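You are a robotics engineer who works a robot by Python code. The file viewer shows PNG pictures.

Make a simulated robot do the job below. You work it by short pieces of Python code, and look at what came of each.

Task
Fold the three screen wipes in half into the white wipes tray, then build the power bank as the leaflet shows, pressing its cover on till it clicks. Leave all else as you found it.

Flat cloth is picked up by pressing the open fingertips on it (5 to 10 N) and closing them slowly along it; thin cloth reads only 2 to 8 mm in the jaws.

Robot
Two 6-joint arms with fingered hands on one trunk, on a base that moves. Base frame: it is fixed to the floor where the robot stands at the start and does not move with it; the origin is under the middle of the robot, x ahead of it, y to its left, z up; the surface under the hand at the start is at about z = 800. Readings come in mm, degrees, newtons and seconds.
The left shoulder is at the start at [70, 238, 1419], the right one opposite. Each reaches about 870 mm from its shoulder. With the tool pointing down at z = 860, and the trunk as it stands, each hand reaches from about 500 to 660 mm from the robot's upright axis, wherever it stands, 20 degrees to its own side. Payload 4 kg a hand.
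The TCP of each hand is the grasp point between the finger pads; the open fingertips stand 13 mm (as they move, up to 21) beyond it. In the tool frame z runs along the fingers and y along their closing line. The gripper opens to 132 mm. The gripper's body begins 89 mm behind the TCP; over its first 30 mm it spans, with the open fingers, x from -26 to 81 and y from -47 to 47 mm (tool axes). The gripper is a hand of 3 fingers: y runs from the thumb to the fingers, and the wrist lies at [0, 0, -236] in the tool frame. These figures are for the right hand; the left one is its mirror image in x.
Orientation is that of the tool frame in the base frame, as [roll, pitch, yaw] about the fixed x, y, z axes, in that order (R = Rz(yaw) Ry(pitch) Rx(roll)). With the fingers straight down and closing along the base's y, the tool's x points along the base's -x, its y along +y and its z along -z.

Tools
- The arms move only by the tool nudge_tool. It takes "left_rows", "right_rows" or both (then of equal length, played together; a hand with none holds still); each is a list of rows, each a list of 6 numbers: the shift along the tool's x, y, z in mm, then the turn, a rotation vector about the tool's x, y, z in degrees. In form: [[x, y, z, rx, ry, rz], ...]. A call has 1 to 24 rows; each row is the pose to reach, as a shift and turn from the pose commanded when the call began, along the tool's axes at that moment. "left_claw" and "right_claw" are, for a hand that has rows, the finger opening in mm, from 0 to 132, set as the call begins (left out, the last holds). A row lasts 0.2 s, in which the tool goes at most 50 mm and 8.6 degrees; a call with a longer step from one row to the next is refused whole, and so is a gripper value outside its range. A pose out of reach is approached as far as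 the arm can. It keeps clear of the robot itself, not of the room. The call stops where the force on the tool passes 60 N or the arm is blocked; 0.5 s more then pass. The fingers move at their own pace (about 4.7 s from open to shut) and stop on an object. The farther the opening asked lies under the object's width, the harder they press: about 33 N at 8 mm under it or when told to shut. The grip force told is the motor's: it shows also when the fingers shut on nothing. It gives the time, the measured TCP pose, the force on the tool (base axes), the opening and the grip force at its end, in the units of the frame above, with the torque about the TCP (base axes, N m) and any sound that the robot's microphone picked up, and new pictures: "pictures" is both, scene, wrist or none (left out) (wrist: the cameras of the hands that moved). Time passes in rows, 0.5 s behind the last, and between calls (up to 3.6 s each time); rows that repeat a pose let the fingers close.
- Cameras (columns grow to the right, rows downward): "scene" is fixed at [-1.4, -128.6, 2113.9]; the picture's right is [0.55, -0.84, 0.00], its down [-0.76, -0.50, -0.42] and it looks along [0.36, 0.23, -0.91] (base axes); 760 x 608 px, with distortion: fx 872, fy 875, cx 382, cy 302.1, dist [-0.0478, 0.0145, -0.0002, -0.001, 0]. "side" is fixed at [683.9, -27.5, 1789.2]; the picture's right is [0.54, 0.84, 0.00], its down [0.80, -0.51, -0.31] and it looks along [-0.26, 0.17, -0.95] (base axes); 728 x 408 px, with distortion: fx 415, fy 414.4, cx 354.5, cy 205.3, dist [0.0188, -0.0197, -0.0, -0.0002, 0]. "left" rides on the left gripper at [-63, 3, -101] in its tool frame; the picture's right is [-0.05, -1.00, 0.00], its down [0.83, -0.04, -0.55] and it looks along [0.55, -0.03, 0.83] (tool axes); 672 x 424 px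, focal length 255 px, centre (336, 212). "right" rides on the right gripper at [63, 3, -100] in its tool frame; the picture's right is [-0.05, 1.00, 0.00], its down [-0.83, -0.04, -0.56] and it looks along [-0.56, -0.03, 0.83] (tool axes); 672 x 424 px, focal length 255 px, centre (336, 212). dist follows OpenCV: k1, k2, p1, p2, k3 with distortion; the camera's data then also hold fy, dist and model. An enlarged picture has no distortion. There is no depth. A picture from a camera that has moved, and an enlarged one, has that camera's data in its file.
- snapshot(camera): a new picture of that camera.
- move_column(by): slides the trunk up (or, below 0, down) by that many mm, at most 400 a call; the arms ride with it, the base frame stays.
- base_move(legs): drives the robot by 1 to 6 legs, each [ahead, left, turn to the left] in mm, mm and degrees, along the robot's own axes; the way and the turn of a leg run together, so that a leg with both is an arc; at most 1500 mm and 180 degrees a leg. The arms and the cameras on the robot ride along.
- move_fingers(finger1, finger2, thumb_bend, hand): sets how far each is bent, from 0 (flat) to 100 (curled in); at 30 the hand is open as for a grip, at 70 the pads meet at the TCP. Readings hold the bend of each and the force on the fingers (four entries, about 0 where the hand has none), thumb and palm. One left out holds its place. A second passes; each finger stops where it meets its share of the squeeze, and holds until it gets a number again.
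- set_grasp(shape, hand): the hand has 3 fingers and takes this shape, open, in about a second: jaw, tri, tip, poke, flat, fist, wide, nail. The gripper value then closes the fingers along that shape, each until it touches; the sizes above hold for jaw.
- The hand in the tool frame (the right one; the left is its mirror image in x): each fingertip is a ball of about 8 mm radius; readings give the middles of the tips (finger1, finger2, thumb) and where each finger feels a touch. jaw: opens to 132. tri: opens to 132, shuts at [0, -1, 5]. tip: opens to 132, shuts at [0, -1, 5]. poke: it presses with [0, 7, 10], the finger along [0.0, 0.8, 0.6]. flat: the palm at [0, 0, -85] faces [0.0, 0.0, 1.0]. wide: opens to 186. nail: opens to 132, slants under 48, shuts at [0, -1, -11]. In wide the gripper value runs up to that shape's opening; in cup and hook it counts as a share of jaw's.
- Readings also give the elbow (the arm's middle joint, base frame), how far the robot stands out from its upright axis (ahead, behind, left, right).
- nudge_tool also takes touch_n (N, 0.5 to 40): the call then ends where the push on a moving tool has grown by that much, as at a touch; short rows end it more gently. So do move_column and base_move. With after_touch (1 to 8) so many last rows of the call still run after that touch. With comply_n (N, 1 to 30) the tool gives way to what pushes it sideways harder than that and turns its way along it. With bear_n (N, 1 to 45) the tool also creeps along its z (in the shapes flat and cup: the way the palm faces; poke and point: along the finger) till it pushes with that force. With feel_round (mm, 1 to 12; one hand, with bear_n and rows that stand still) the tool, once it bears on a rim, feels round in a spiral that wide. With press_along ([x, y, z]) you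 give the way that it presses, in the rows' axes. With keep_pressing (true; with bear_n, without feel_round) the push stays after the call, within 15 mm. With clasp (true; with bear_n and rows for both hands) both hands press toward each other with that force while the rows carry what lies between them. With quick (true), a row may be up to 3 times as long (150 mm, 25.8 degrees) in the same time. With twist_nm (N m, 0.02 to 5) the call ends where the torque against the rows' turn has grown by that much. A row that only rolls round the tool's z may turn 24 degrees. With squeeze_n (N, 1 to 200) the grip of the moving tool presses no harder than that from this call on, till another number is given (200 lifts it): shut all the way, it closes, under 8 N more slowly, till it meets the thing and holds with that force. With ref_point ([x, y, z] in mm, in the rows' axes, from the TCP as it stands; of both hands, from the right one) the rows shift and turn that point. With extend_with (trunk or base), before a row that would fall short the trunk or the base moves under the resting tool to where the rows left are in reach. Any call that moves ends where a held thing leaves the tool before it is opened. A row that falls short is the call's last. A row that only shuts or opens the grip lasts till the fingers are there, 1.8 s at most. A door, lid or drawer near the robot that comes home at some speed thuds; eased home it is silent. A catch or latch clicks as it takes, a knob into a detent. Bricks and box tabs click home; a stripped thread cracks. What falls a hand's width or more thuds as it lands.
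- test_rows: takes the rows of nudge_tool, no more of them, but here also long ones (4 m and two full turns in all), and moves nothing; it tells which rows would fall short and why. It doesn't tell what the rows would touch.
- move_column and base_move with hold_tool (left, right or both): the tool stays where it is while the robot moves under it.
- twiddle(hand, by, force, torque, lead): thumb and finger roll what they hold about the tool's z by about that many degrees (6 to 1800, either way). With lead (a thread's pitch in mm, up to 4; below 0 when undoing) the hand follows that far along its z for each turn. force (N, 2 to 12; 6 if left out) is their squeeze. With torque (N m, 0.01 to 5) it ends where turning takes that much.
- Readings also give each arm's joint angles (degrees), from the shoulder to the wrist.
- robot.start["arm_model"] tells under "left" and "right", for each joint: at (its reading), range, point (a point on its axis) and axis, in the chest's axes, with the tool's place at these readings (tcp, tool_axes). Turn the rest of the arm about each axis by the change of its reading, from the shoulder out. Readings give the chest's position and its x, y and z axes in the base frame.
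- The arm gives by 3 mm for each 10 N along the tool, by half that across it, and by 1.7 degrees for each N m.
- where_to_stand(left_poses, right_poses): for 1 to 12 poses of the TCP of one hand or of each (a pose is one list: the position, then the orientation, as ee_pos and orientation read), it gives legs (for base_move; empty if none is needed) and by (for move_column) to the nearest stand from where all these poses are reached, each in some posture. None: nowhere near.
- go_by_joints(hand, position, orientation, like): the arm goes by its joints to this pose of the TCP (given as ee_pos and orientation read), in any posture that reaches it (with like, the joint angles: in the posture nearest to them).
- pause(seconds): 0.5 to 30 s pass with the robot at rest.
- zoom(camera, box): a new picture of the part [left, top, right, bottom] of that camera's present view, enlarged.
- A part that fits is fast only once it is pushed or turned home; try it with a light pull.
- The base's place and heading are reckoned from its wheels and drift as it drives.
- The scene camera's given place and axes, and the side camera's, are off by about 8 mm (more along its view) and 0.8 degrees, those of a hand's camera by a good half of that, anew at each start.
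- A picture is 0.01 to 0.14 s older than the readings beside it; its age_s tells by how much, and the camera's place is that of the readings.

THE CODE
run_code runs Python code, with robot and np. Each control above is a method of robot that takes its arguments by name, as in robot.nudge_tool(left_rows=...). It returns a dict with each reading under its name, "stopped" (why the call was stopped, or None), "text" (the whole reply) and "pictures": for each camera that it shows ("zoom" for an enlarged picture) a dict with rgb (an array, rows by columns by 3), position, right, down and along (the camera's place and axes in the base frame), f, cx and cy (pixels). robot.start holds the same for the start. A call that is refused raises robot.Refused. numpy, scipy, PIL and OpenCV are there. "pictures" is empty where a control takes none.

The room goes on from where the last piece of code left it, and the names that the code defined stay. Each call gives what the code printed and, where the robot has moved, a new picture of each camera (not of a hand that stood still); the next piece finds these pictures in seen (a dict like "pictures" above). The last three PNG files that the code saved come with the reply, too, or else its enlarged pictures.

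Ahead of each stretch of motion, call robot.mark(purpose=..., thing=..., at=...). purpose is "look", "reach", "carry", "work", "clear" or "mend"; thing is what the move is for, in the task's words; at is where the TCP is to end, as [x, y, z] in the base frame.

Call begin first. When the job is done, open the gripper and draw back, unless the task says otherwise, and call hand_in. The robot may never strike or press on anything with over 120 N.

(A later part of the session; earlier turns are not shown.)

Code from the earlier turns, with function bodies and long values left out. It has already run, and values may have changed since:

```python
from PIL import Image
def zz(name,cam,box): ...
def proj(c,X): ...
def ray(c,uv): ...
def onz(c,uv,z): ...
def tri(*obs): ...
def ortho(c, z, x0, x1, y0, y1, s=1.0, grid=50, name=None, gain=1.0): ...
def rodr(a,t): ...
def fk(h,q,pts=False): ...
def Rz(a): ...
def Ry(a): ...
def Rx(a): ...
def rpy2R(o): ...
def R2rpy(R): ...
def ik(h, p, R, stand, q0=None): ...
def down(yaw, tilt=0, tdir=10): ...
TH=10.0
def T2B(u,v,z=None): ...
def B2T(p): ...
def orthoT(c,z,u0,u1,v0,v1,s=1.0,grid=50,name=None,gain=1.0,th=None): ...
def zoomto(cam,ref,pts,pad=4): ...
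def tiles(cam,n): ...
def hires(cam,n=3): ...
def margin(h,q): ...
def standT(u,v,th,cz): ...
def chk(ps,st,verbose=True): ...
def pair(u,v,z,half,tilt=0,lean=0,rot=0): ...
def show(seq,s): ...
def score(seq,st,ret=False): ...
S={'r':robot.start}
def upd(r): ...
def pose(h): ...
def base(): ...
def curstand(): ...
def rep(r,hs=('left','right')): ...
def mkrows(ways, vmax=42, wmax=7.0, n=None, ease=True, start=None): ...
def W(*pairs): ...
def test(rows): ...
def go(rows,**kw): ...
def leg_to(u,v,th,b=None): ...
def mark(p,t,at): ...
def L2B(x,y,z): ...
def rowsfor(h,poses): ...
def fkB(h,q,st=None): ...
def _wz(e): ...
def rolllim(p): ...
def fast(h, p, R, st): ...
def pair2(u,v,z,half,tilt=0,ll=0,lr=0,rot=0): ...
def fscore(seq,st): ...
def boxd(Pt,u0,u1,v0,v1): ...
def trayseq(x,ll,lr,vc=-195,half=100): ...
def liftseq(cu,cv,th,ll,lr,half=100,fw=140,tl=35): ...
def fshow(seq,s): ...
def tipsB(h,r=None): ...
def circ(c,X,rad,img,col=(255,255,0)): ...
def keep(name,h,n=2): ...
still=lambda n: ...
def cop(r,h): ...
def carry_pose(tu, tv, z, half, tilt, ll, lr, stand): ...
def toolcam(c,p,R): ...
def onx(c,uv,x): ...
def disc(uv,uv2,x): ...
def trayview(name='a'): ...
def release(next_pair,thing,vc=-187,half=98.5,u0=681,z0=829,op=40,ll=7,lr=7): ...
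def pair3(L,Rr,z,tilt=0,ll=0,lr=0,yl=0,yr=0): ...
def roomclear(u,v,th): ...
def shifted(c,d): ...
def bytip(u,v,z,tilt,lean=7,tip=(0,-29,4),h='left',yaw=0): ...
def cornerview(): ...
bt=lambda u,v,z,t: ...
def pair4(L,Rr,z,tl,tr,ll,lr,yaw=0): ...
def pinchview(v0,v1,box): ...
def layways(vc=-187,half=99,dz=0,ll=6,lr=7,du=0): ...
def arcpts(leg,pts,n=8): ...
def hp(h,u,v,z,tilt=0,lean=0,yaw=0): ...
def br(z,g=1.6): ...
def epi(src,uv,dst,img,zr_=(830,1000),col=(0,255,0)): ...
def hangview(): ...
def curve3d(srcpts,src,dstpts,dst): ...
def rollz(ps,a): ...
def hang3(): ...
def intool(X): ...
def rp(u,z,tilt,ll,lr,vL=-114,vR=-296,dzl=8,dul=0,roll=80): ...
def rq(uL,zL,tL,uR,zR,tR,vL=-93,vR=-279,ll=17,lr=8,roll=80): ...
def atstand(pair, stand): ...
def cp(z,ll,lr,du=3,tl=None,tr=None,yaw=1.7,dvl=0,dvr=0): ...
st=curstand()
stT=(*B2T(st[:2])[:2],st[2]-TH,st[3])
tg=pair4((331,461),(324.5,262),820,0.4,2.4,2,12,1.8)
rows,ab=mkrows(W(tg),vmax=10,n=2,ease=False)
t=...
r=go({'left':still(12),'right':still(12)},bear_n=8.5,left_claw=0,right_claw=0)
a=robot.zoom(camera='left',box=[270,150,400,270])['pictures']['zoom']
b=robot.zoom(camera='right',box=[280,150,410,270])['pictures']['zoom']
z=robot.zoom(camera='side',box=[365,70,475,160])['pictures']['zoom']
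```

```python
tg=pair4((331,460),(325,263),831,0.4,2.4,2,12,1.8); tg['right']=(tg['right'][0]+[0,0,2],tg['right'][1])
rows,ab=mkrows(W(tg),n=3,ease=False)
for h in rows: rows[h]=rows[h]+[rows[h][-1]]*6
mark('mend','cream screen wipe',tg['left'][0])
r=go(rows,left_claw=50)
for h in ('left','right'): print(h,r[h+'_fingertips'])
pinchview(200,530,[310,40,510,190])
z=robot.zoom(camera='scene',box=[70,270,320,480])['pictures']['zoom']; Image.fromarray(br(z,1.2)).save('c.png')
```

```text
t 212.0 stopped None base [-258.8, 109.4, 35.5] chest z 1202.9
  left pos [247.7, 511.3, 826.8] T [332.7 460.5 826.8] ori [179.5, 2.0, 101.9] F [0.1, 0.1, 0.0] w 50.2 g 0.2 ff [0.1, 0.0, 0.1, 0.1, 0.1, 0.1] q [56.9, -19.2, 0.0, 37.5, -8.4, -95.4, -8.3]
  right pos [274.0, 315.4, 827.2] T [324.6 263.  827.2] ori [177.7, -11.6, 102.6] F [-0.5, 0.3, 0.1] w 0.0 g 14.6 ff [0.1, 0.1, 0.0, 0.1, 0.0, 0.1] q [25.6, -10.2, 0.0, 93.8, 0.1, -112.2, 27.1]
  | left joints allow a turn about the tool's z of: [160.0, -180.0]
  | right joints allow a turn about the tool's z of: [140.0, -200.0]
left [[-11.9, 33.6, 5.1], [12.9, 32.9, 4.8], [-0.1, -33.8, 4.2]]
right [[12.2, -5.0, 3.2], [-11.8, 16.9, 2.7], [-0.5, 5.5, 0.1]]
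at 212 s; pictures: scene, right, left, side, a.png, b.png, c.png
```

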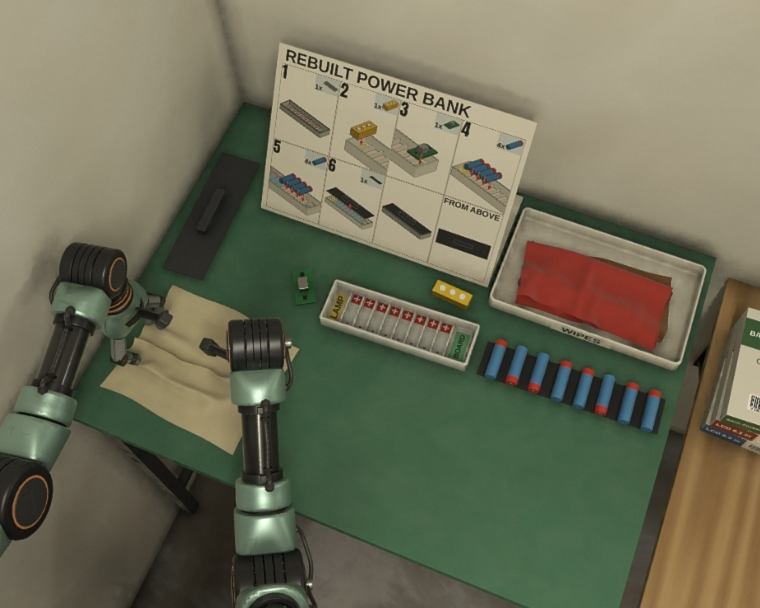

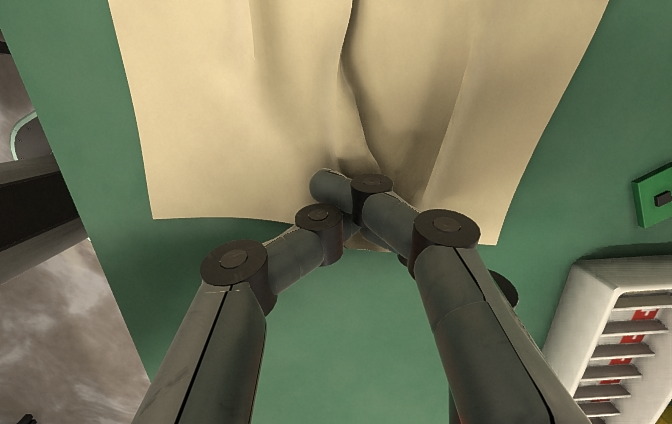

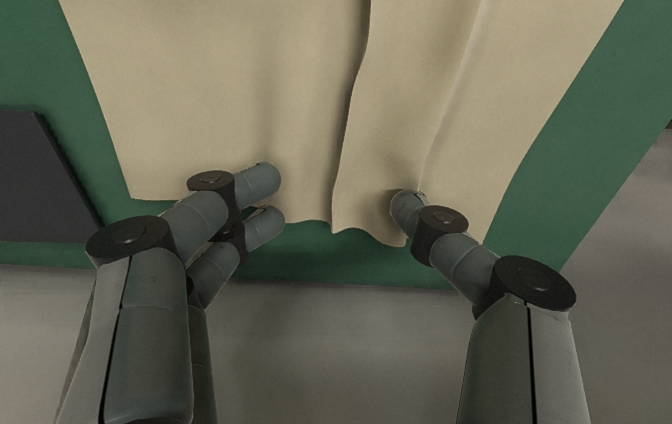

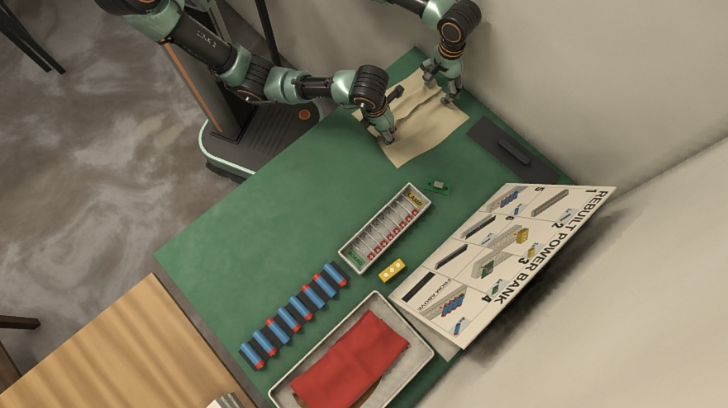

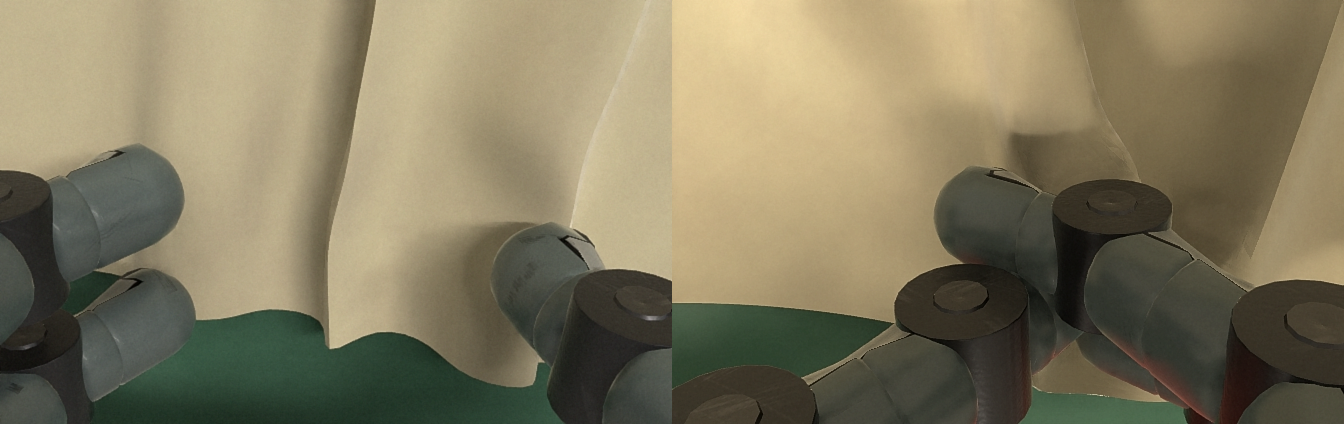

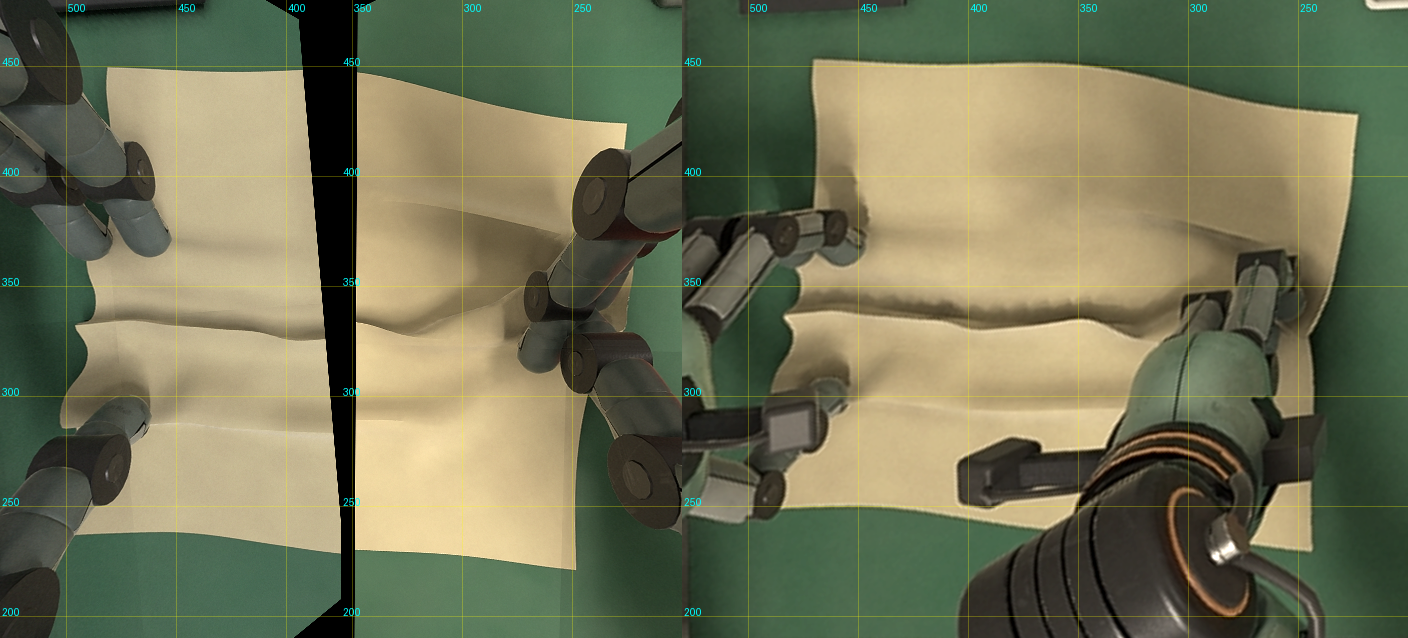

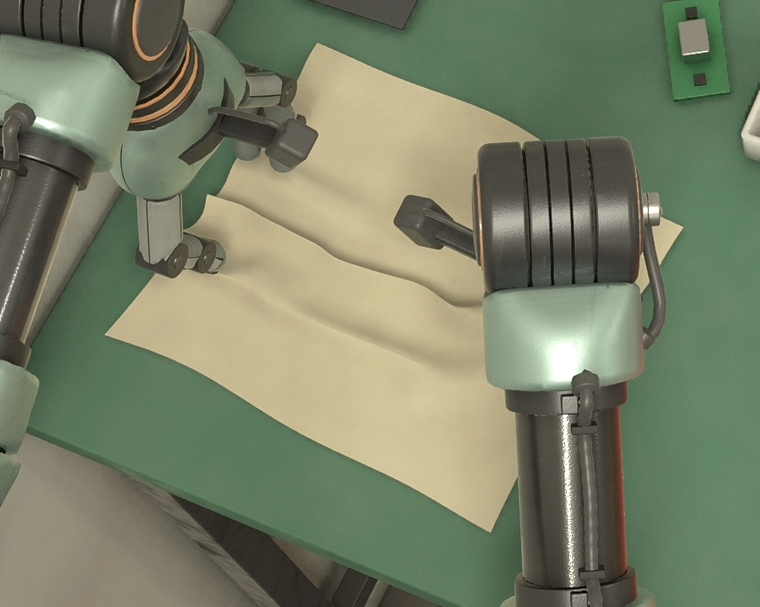

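```python
tg=pair4((333,458),(329,264),828,0.2,2.6,2,12,1.0)
rows,ab=mkrows(W(tg),n=2,ease=False)
for h in rows: rows[h]=rows[h]+[rows[h][-1]]*3
r=go(rows,left_claw=32,right_claw=32)
for h in ('left','right'): print(h,r[h+'_fingertips'],[B2T(x).round(1).tolist() for x in tipsB(h)])
pinchview(200,530,[310,40,510,190])
```

```text
t 213.5 stopped None base [-258.7, 109.4, 35.5] chest z 1202.9
  left pos [248.0, 508.9, 827.8] T [332.6 458.1 827.8] ori [179.9, 1.7, 100.9] F [0.1, -0.1, 0.2] w 30.7 g 0.1 ff [0.0, 0.0, 0.1, 0.0, 0.0, 0.0] q [57.4, -19.5, 0.0, 36.7, -8.7, -95.5, -8.9]
  right pos [278.0, 316.9, 827.8] T [328.8 263.8 827.8] ori [177.3, -11.8, 101.7] F [-0.5, 0.4, 0.1] w 31.7 g 0.1 ff [0.0, 0.0, 0.0, 0.1, 0.1, 0.1] q [25.9, -10.0, 0.0, 93.4, 0.1, -111.6, 28.0]
  | left joints allow a turn about the tool's z of: [160.0, -180.0]
  | right joints allow a turn about the tool's z of: [140.0, -200.0]
left [[-12.4, 22.9, 5.1], [12.0, 22.9, 4.6], [-0.5, -24.0, 4.0]] [[355.7, 445.9, 823.1], [355.3, 470.3, 822.9], [308.6, 457.1, 823.8]]
right [[12.4, 24.8, 4.8], [-12.3, 24.6, 4.0], [0.2, -25.6, 3.7]] [[353.4, 277.4, 826.8], [353.9, 253.1, 822.5], [303.4, 264.3, 823.0]]
at 213 s; pictures: scene, right, left, side, a.png, b.png
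```

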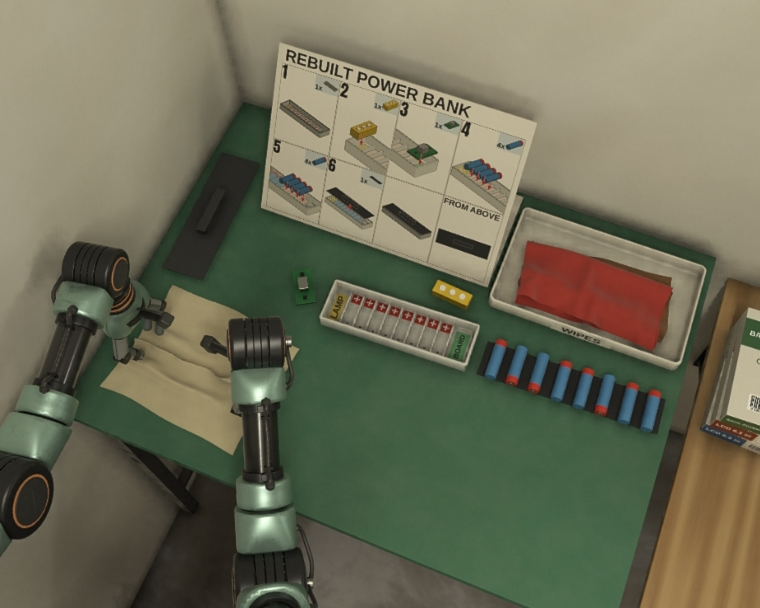

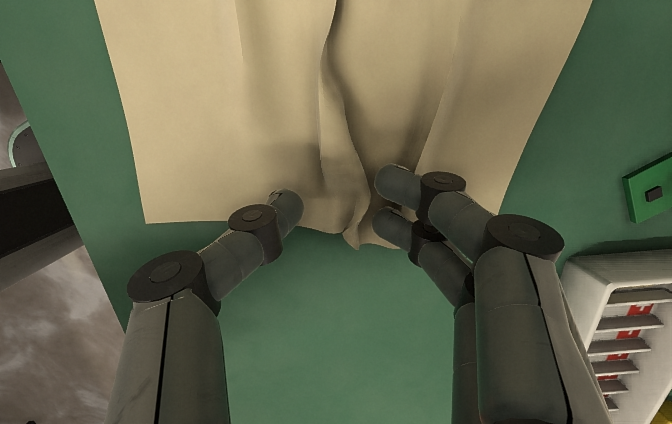

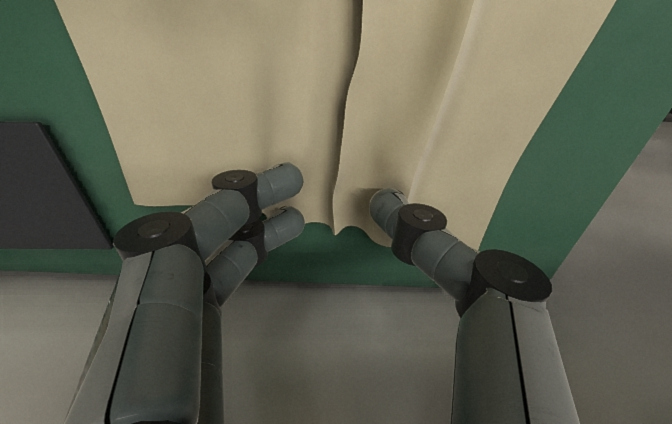

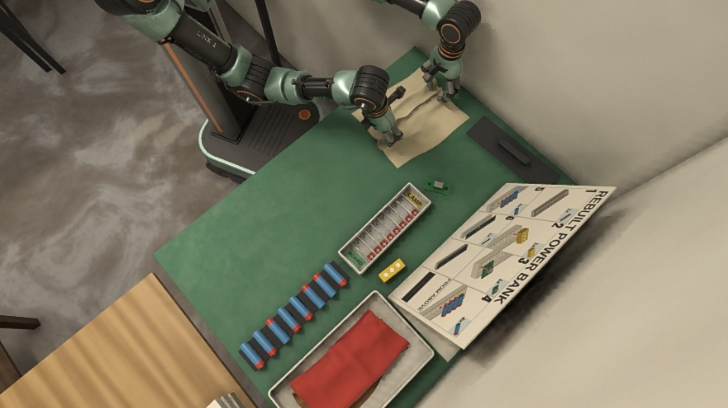

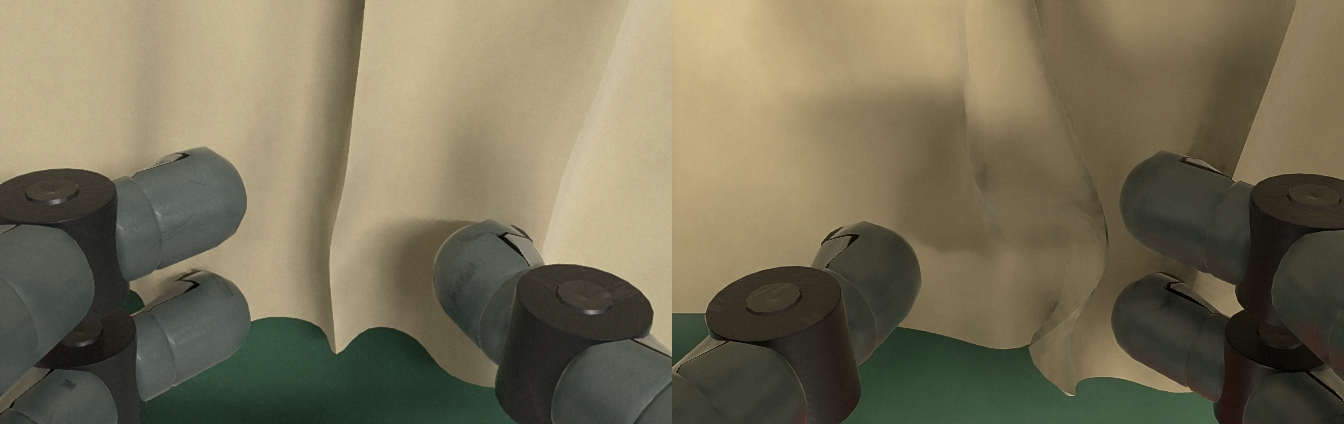

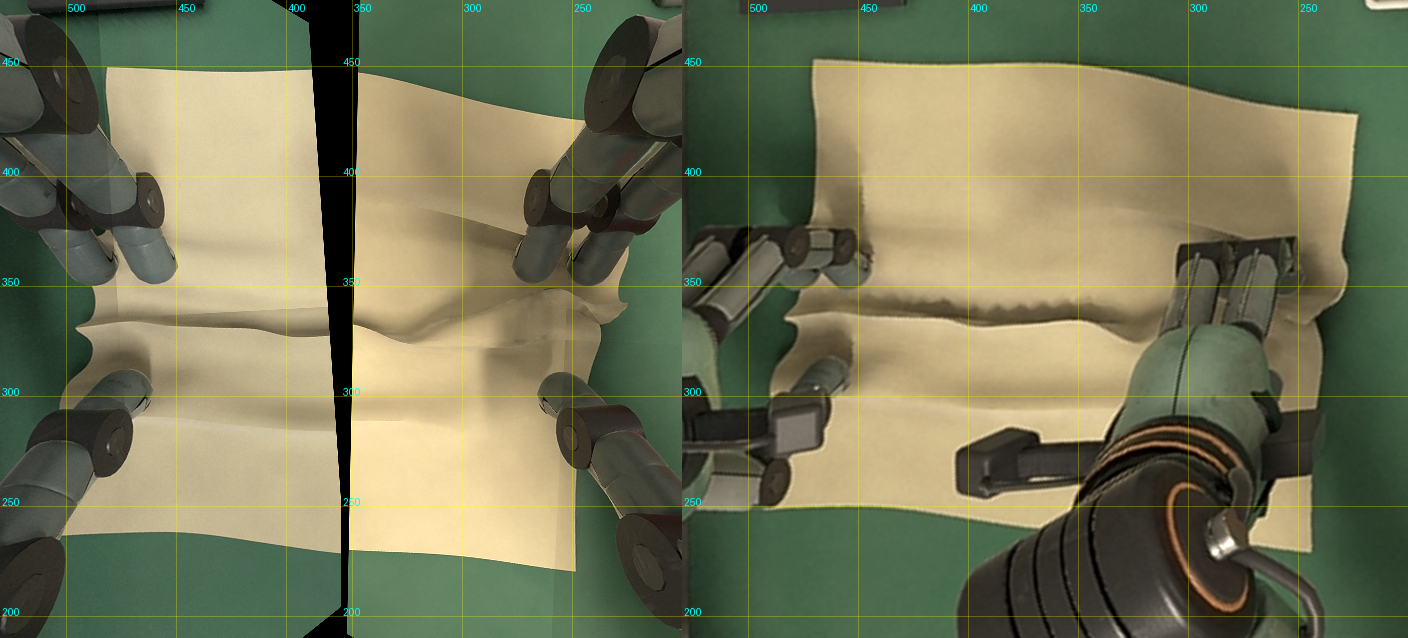

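```python
tg=pair4((333.5,457),(332,264),819,0.0,2.8,2,12,1.0)
rows,ab=mkrows(W(tg),n=2,ease=False)
mark('work','cream screen wipe',T2B(333,361,815))
r=go(rows)
r=go({'left':still(4),'right':still(4)},bear_n=8)
for h in ('left','right'): print(h,cop(r,h),[B2T(x).round(1).tolist() for x in tipsB(h)])
a=robot.zoom(camera='left',box=[250,110,420,260])['pictures']['zoom']; b=robot.zoom(camera='right',box=[250,110,420,260])['pictures']['zoom']
Image.fromarray(np.clip(np.hstack([a['rgb'],b['rgb']])*1.3,0,255).astype(np.uint8)).save('c.png')
r=go({'left':still(8),'right':still(8)},bear_n=8,left_claw=0,right_claw=0)
for h in ('left','right'): print(h,r[h+'_fingertips'])
pinchview(200,530,[310,40,510,190])
```

```text
t 214.4 stopped None base [-258.7, 109.4, 35.5] chest z 1202.9
  left pos [249.3, 507.6, 818.8] T [333.7 456.6 818.8] ori [-179.7, 2.3, 100.9] F [0.3, -0.2, 0.0] w 32.0 g 0.1 ff [0.0, 0.1, 0.1, 0.0, 0.1, 0.0] q [58.6, -19.2, 0.0, 32.9, -7.8, -93.3, -8.5]
  right pos [281.5, 318.0, 819.2] T [332.4 264.3 819.2] ori [177.6, -12.3, 101.6] F [-0.6, 0.5, 0.0] w 31.7 g 0.1 ff [0.0, 0.1, 0.1, 0.1, 0.1, 0.0] q [25.9, -9.2, 0.0, 91.9, 1.5, -110.0, 28.3]
  | left joints allow a turn about the tool's z of: [160.0, -180.0]
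  | right joints allow a turn about the tool's z of: [140.0, -200.0]
t 215.7 stopped None base [-258.7, 109.4, 35.5] chest z 1203.0
  left pos [250.0, 507.8, 815.0] T [334.4 456.7 815. ] ori [179.9, 1.9, 100.9] F [-0.8, 1.0, 9.1] w 32.7 g 0.1 ff [0.0, 0.0, 0.1, 0.1, 0.0, 0.0] q [59.4, -19.1, 0.0, 30.5, -7.7, -91.4, -8.3]
  right pos [280.9, 318.6, 816.4] T [332.  265.  816.4] ori [177.1, -12.3, 101.6] F [-0.1, -1.8, 7.5] w 32.7 g 0.0 ff [0.0, 0.1, 0.0, 0.0, 4.2, 0.0] q [25.6, -9.4, 0.0, 91.4, 1.1, -108.9, 28.2]
  | left joints allow a turn about the tool's z of: [160.0, -180.0]
  | right joints allow a turn about the tool's z of: [140.0, -200.0]
left [-1.2  5.8] [[357.5, 444.5, 810.4], [357.1, 469.4, 809.2], [308.3, 455.9, 810.8]]
right [  1.1 -24.6] [[356.6, 278.5, 815.6], [357.0, 254.2, 811.1], [306.6, 265.5, 811.6]]
t 220.5 stopped None base [-258.7, 109.4, 35.5] chest z 1202.9
  left pos [249.5, 506.5, 814.9] T [333.7 455.5 814.9] ori [179.9, 2.4, 100.9] F [1.0, -1.8, 8.3] w 0.7 g 33.4 ff [0.0, 0.0, 0.0, 0.0, 0.0, 0.0] q [59.1, -19.0, 0.0, 31.0, -7.3, -91.7, -8.4]
  right pos [280.7, 319.8, 814.5] T [332.  266.2 814.5] ori [177.2, -12.4, 101.7] F [-2.6, -0.9, 7.2] w 0.0 g 33.1 ff [0.1, 0.1, 0.1, 0.0, 5.0, 0.0] q [25.7, -9.4, 0.0, 90.9, 1.2, -108.6, 28.2]
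  | left joints allow a turn about the tool's z of: [160.0, -180.0]
  | right joints allow a turn about the tool's z of: [140.0, -200.0]
left [[-12.5, 3.1, 5.7], [11.9, 5.0, -1.6], [-0.2, -5.0, 2.3]]
right [[11.8, 8.1, 6.0], [-11.7, 10.4, 2.8], [0.2, -2.9, 3.4]]
at 221 s; pictures: scene, right, left, side, c.png, a.png, b.png
```

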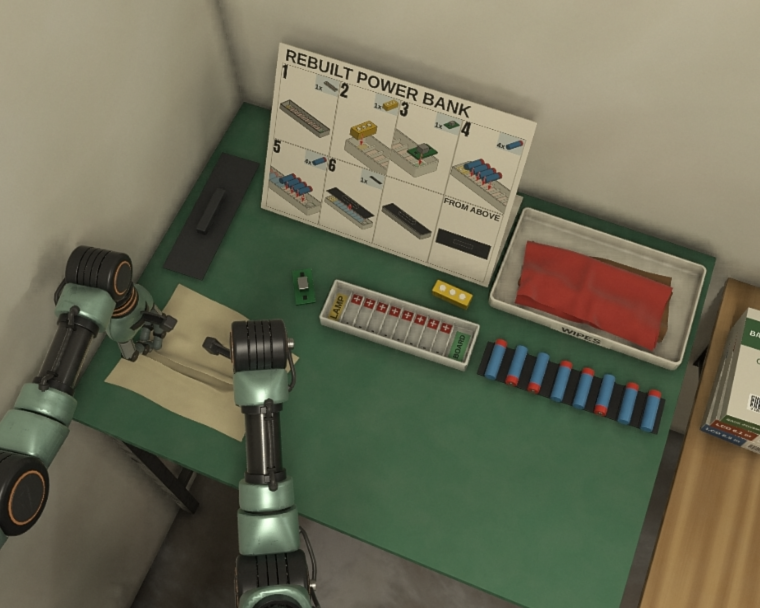

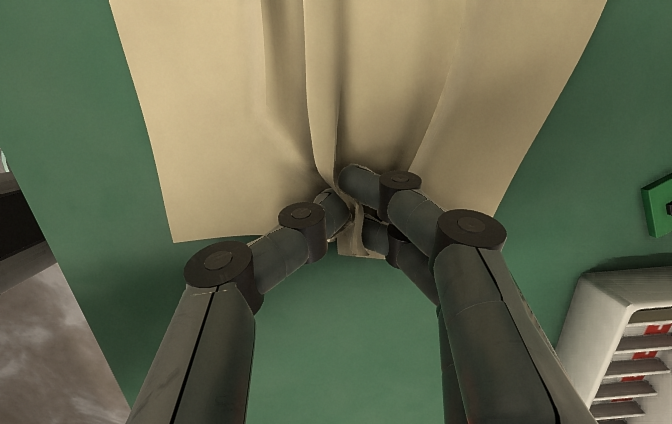

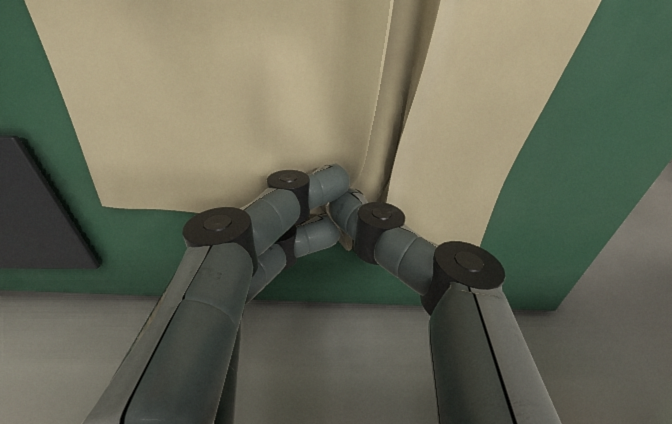

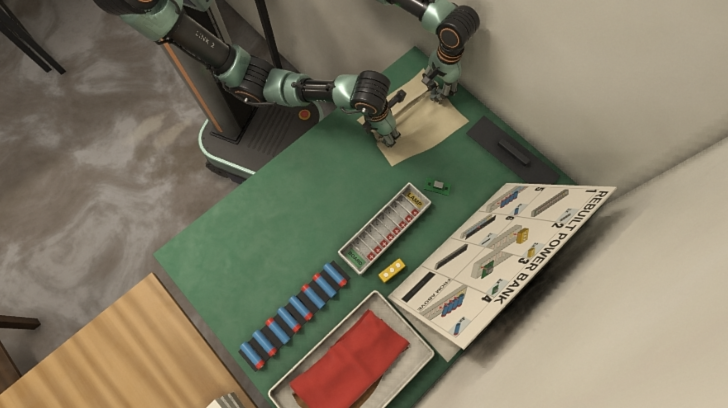

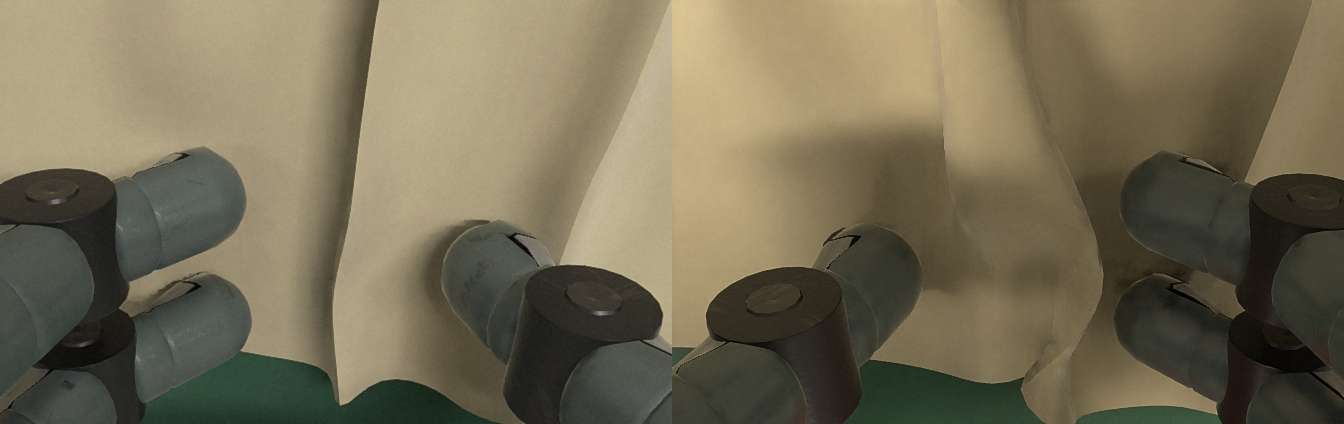

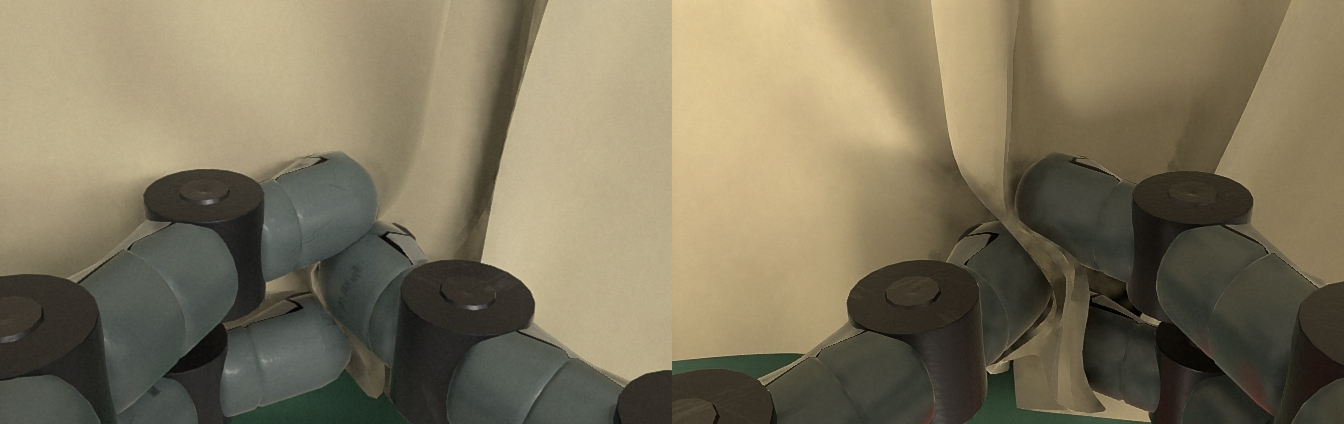

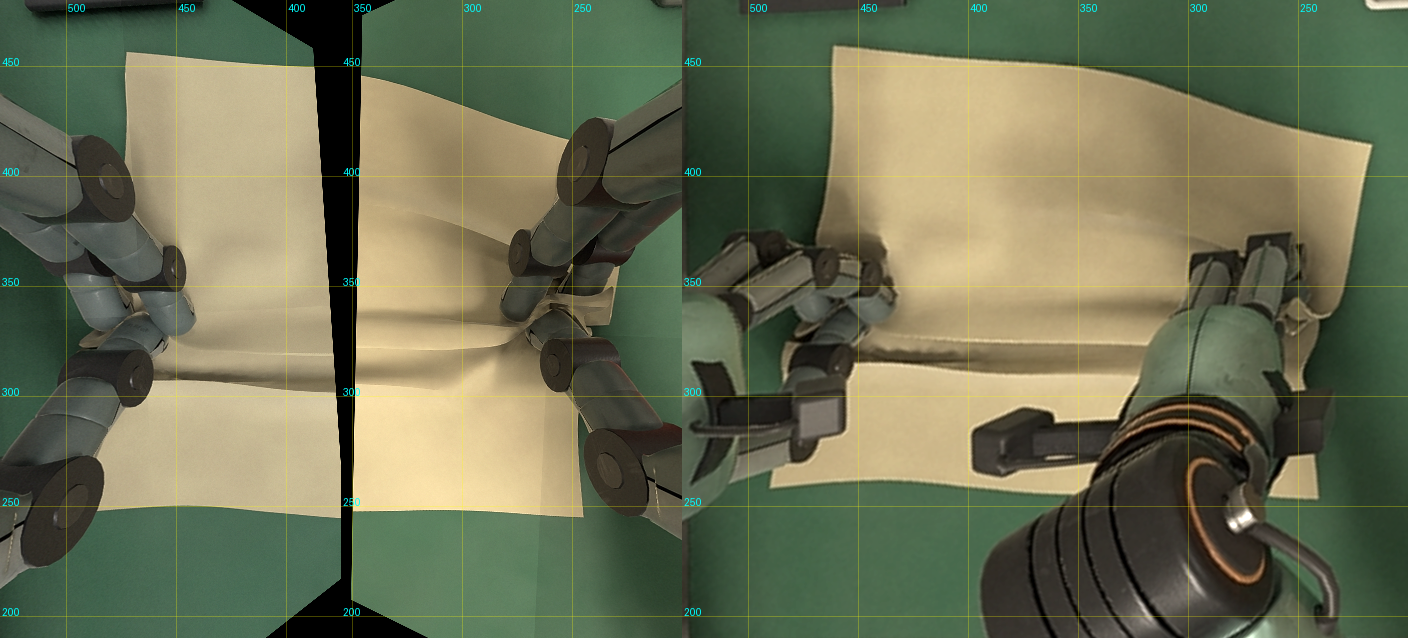

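```python
tg=pair4((335,455),(335,265),846,2,5,2,13,1.0)
fshow([tg],stT)
rows,ab=mkrows(W(tg),n=4,ease=False)
mark('carry','cream screen wipe',T2B(335,361,846))
r=go(rows)
for h in ('left','right'): print(h,r[h+'_fingertips'])
pinchview(200,530,[310,40,510,190])
z=robot.zoom(camera='scene',box=[70,270,320,480])['pictures']['zoom']; Image.fromarray(br(z,1.2)).save('c.png')
```

```text
[('l', array([ 57. , -20.2,  39.7,  96.7,  -0.8])), ('r', array([ 26.9,  -9.3,  94.7, 111.5,   1.3]))]
t 221.8 stopped None base [-258.7, 109.4, 35.5] chest z 1202.9
  left pos [249.9, 506.6, 841.4] T [334.1 455.5 841.4] ori [178.2, 1.8, 100.8] F [0.4, -0.5, 0.2] w 0.3 g 32.5 ff [0.0, 0.0, 0.0, 0.1, 0.0, 0.1] q [55.2, -20.2, 0.0, 42.8, -9.5, -97.9, -9.6]
  right pos [284.0, 319.2, 841.9] T [335.1 265.  841.9] ori [175.1, -12.8, 101.9] F [-0.9, 0.9, 0.0] w 0.0 g 14.2 ff [0.0, 0.0, 0.0, 0.1, 0.0, 0.0] q [26.3, -10.1, 0.0, 95.3, 0.0, -111.4, 27.9]
  | left joints allow a turn about the tool's z of: [160.0, -180.0]
  | right joints allow a turn about the tool's z of: [140.0, -200.0]
left [[-12.5, 3.1, 5.7], [11.9, 5.0, -1.6], [-0.2, -5.0, 2.3]]
right [[11.4, 8.0, 7.6], [-11.6, 11.4, 2.7], [0.5, -2.3, 3.8]]
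at 222 s; pictures: scene, right, left, side, a.png, b.png, c.png
```

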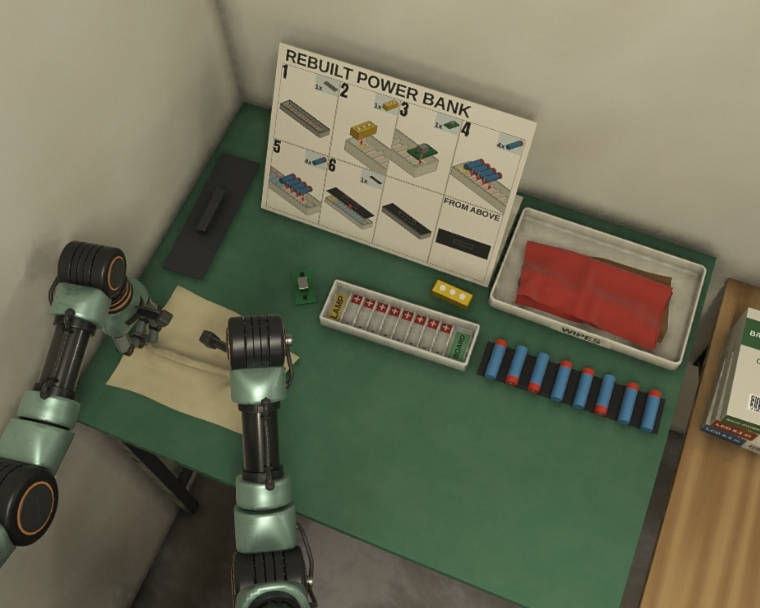

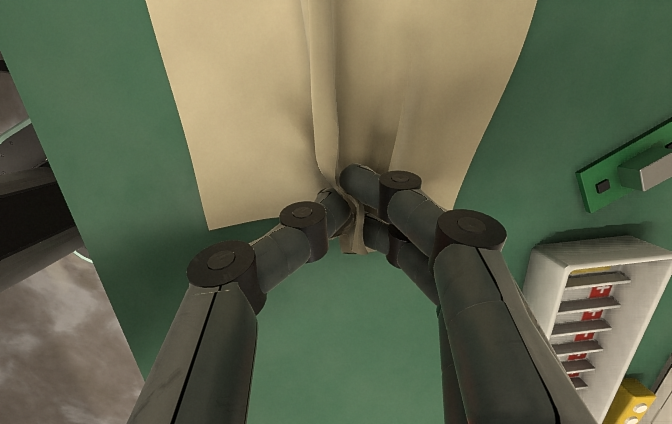

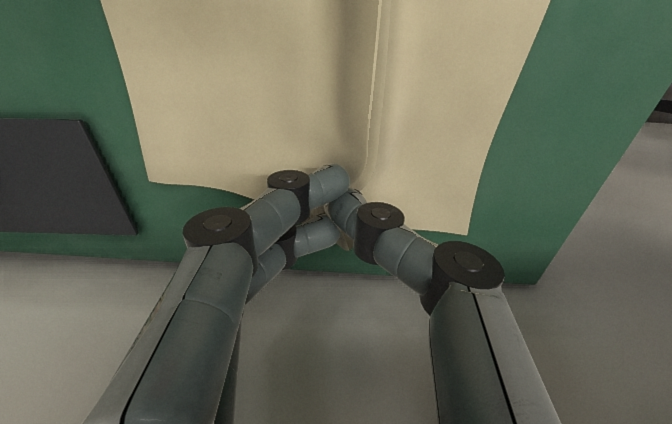

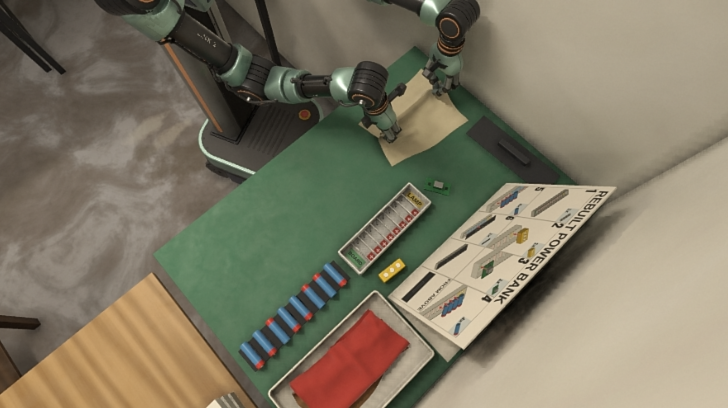

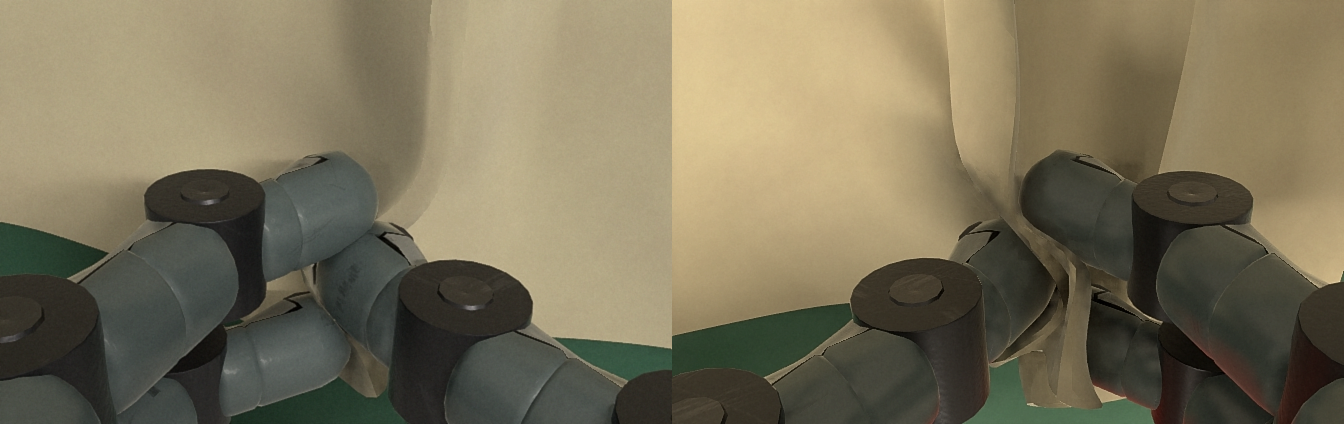

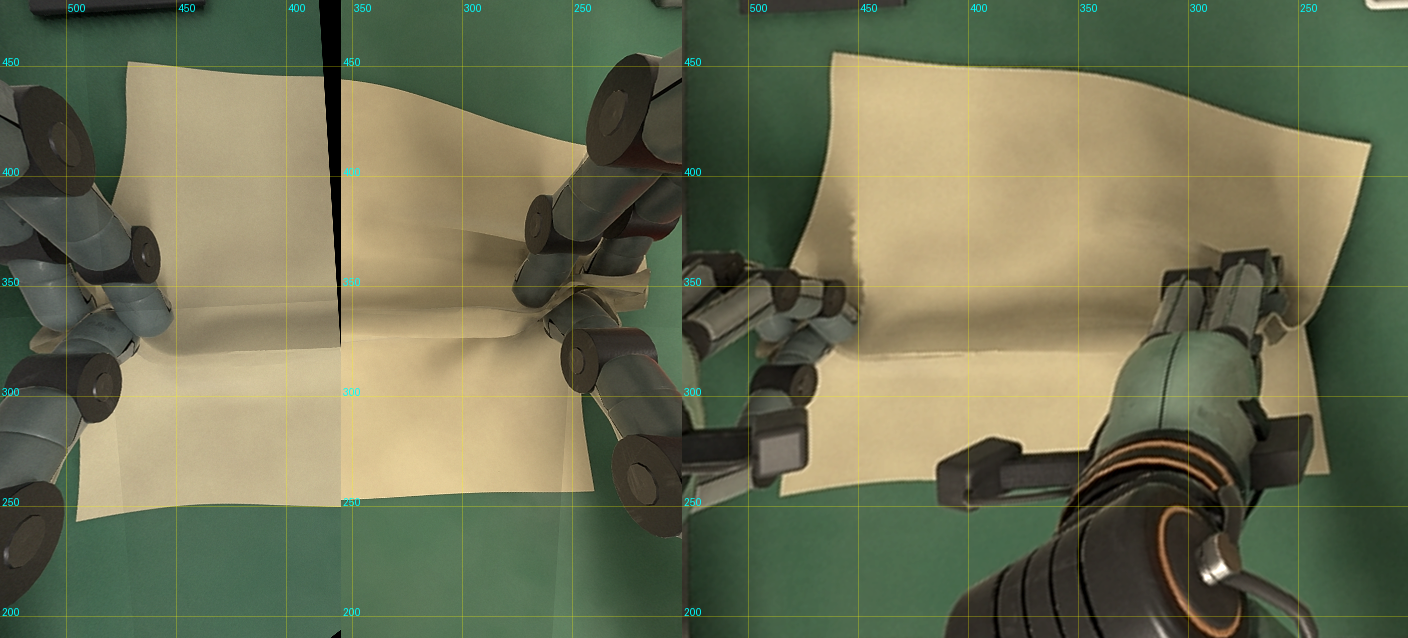

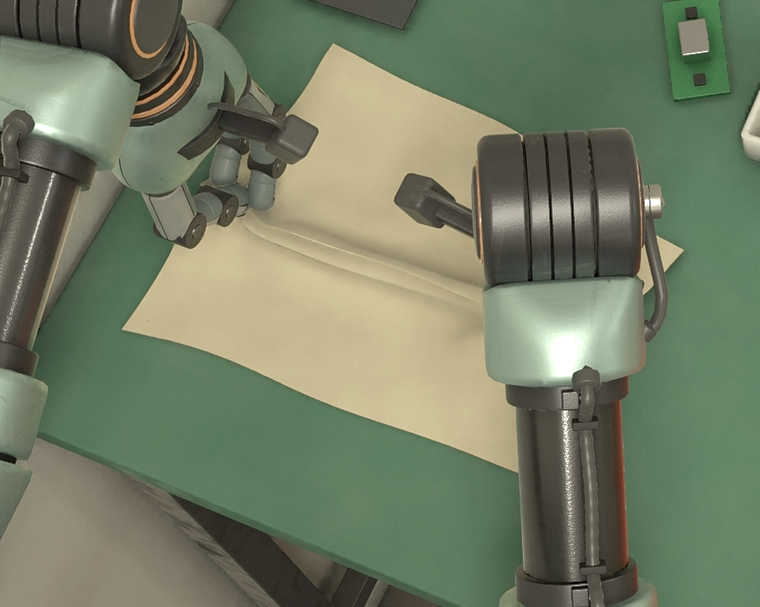

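```python
tg={'left':pair4((332,452),(335,265),836,1,5,2,13,1.0)['left']}
rows,ab=mkrows(W(tg),n=2,ease=False)
rows['left']=rows['left']+[rows['left'][-1]]*4
mark('mend','cream screen wipe',tg['left'][0])
r=go(rows,left_claw=38)
pinchview(200,530,[310,40,510,190])
z=robot.zoom(camera='scene',box=[70,270,320,480])['pictures']['zoom']; Image.fromarray(br(z,1.2)).save('c.png')
```

```text
t 223.1 stopped None base [-258.7, 109.4, 35.5] chest z 1202.9
  left pos [249.0, 502.9, 836.0] T [332.5 452.  836. ] ori [178.8, 2.0, 100.8] F [0.3, 0.1, 0.2] w 38.3 g 0.1 ff [0.1, 0.1, 0.0, 0.0, 0.0, 0.1] q [55.2, -20.4, 0.0, 41.8, -9.4, -97.5, -9.2]
  | left joints allow a turn about the tool's z of: [160.0, -180.0]
at 223 s; pictures: scene, left, side, a.png, b.png, c.png
```

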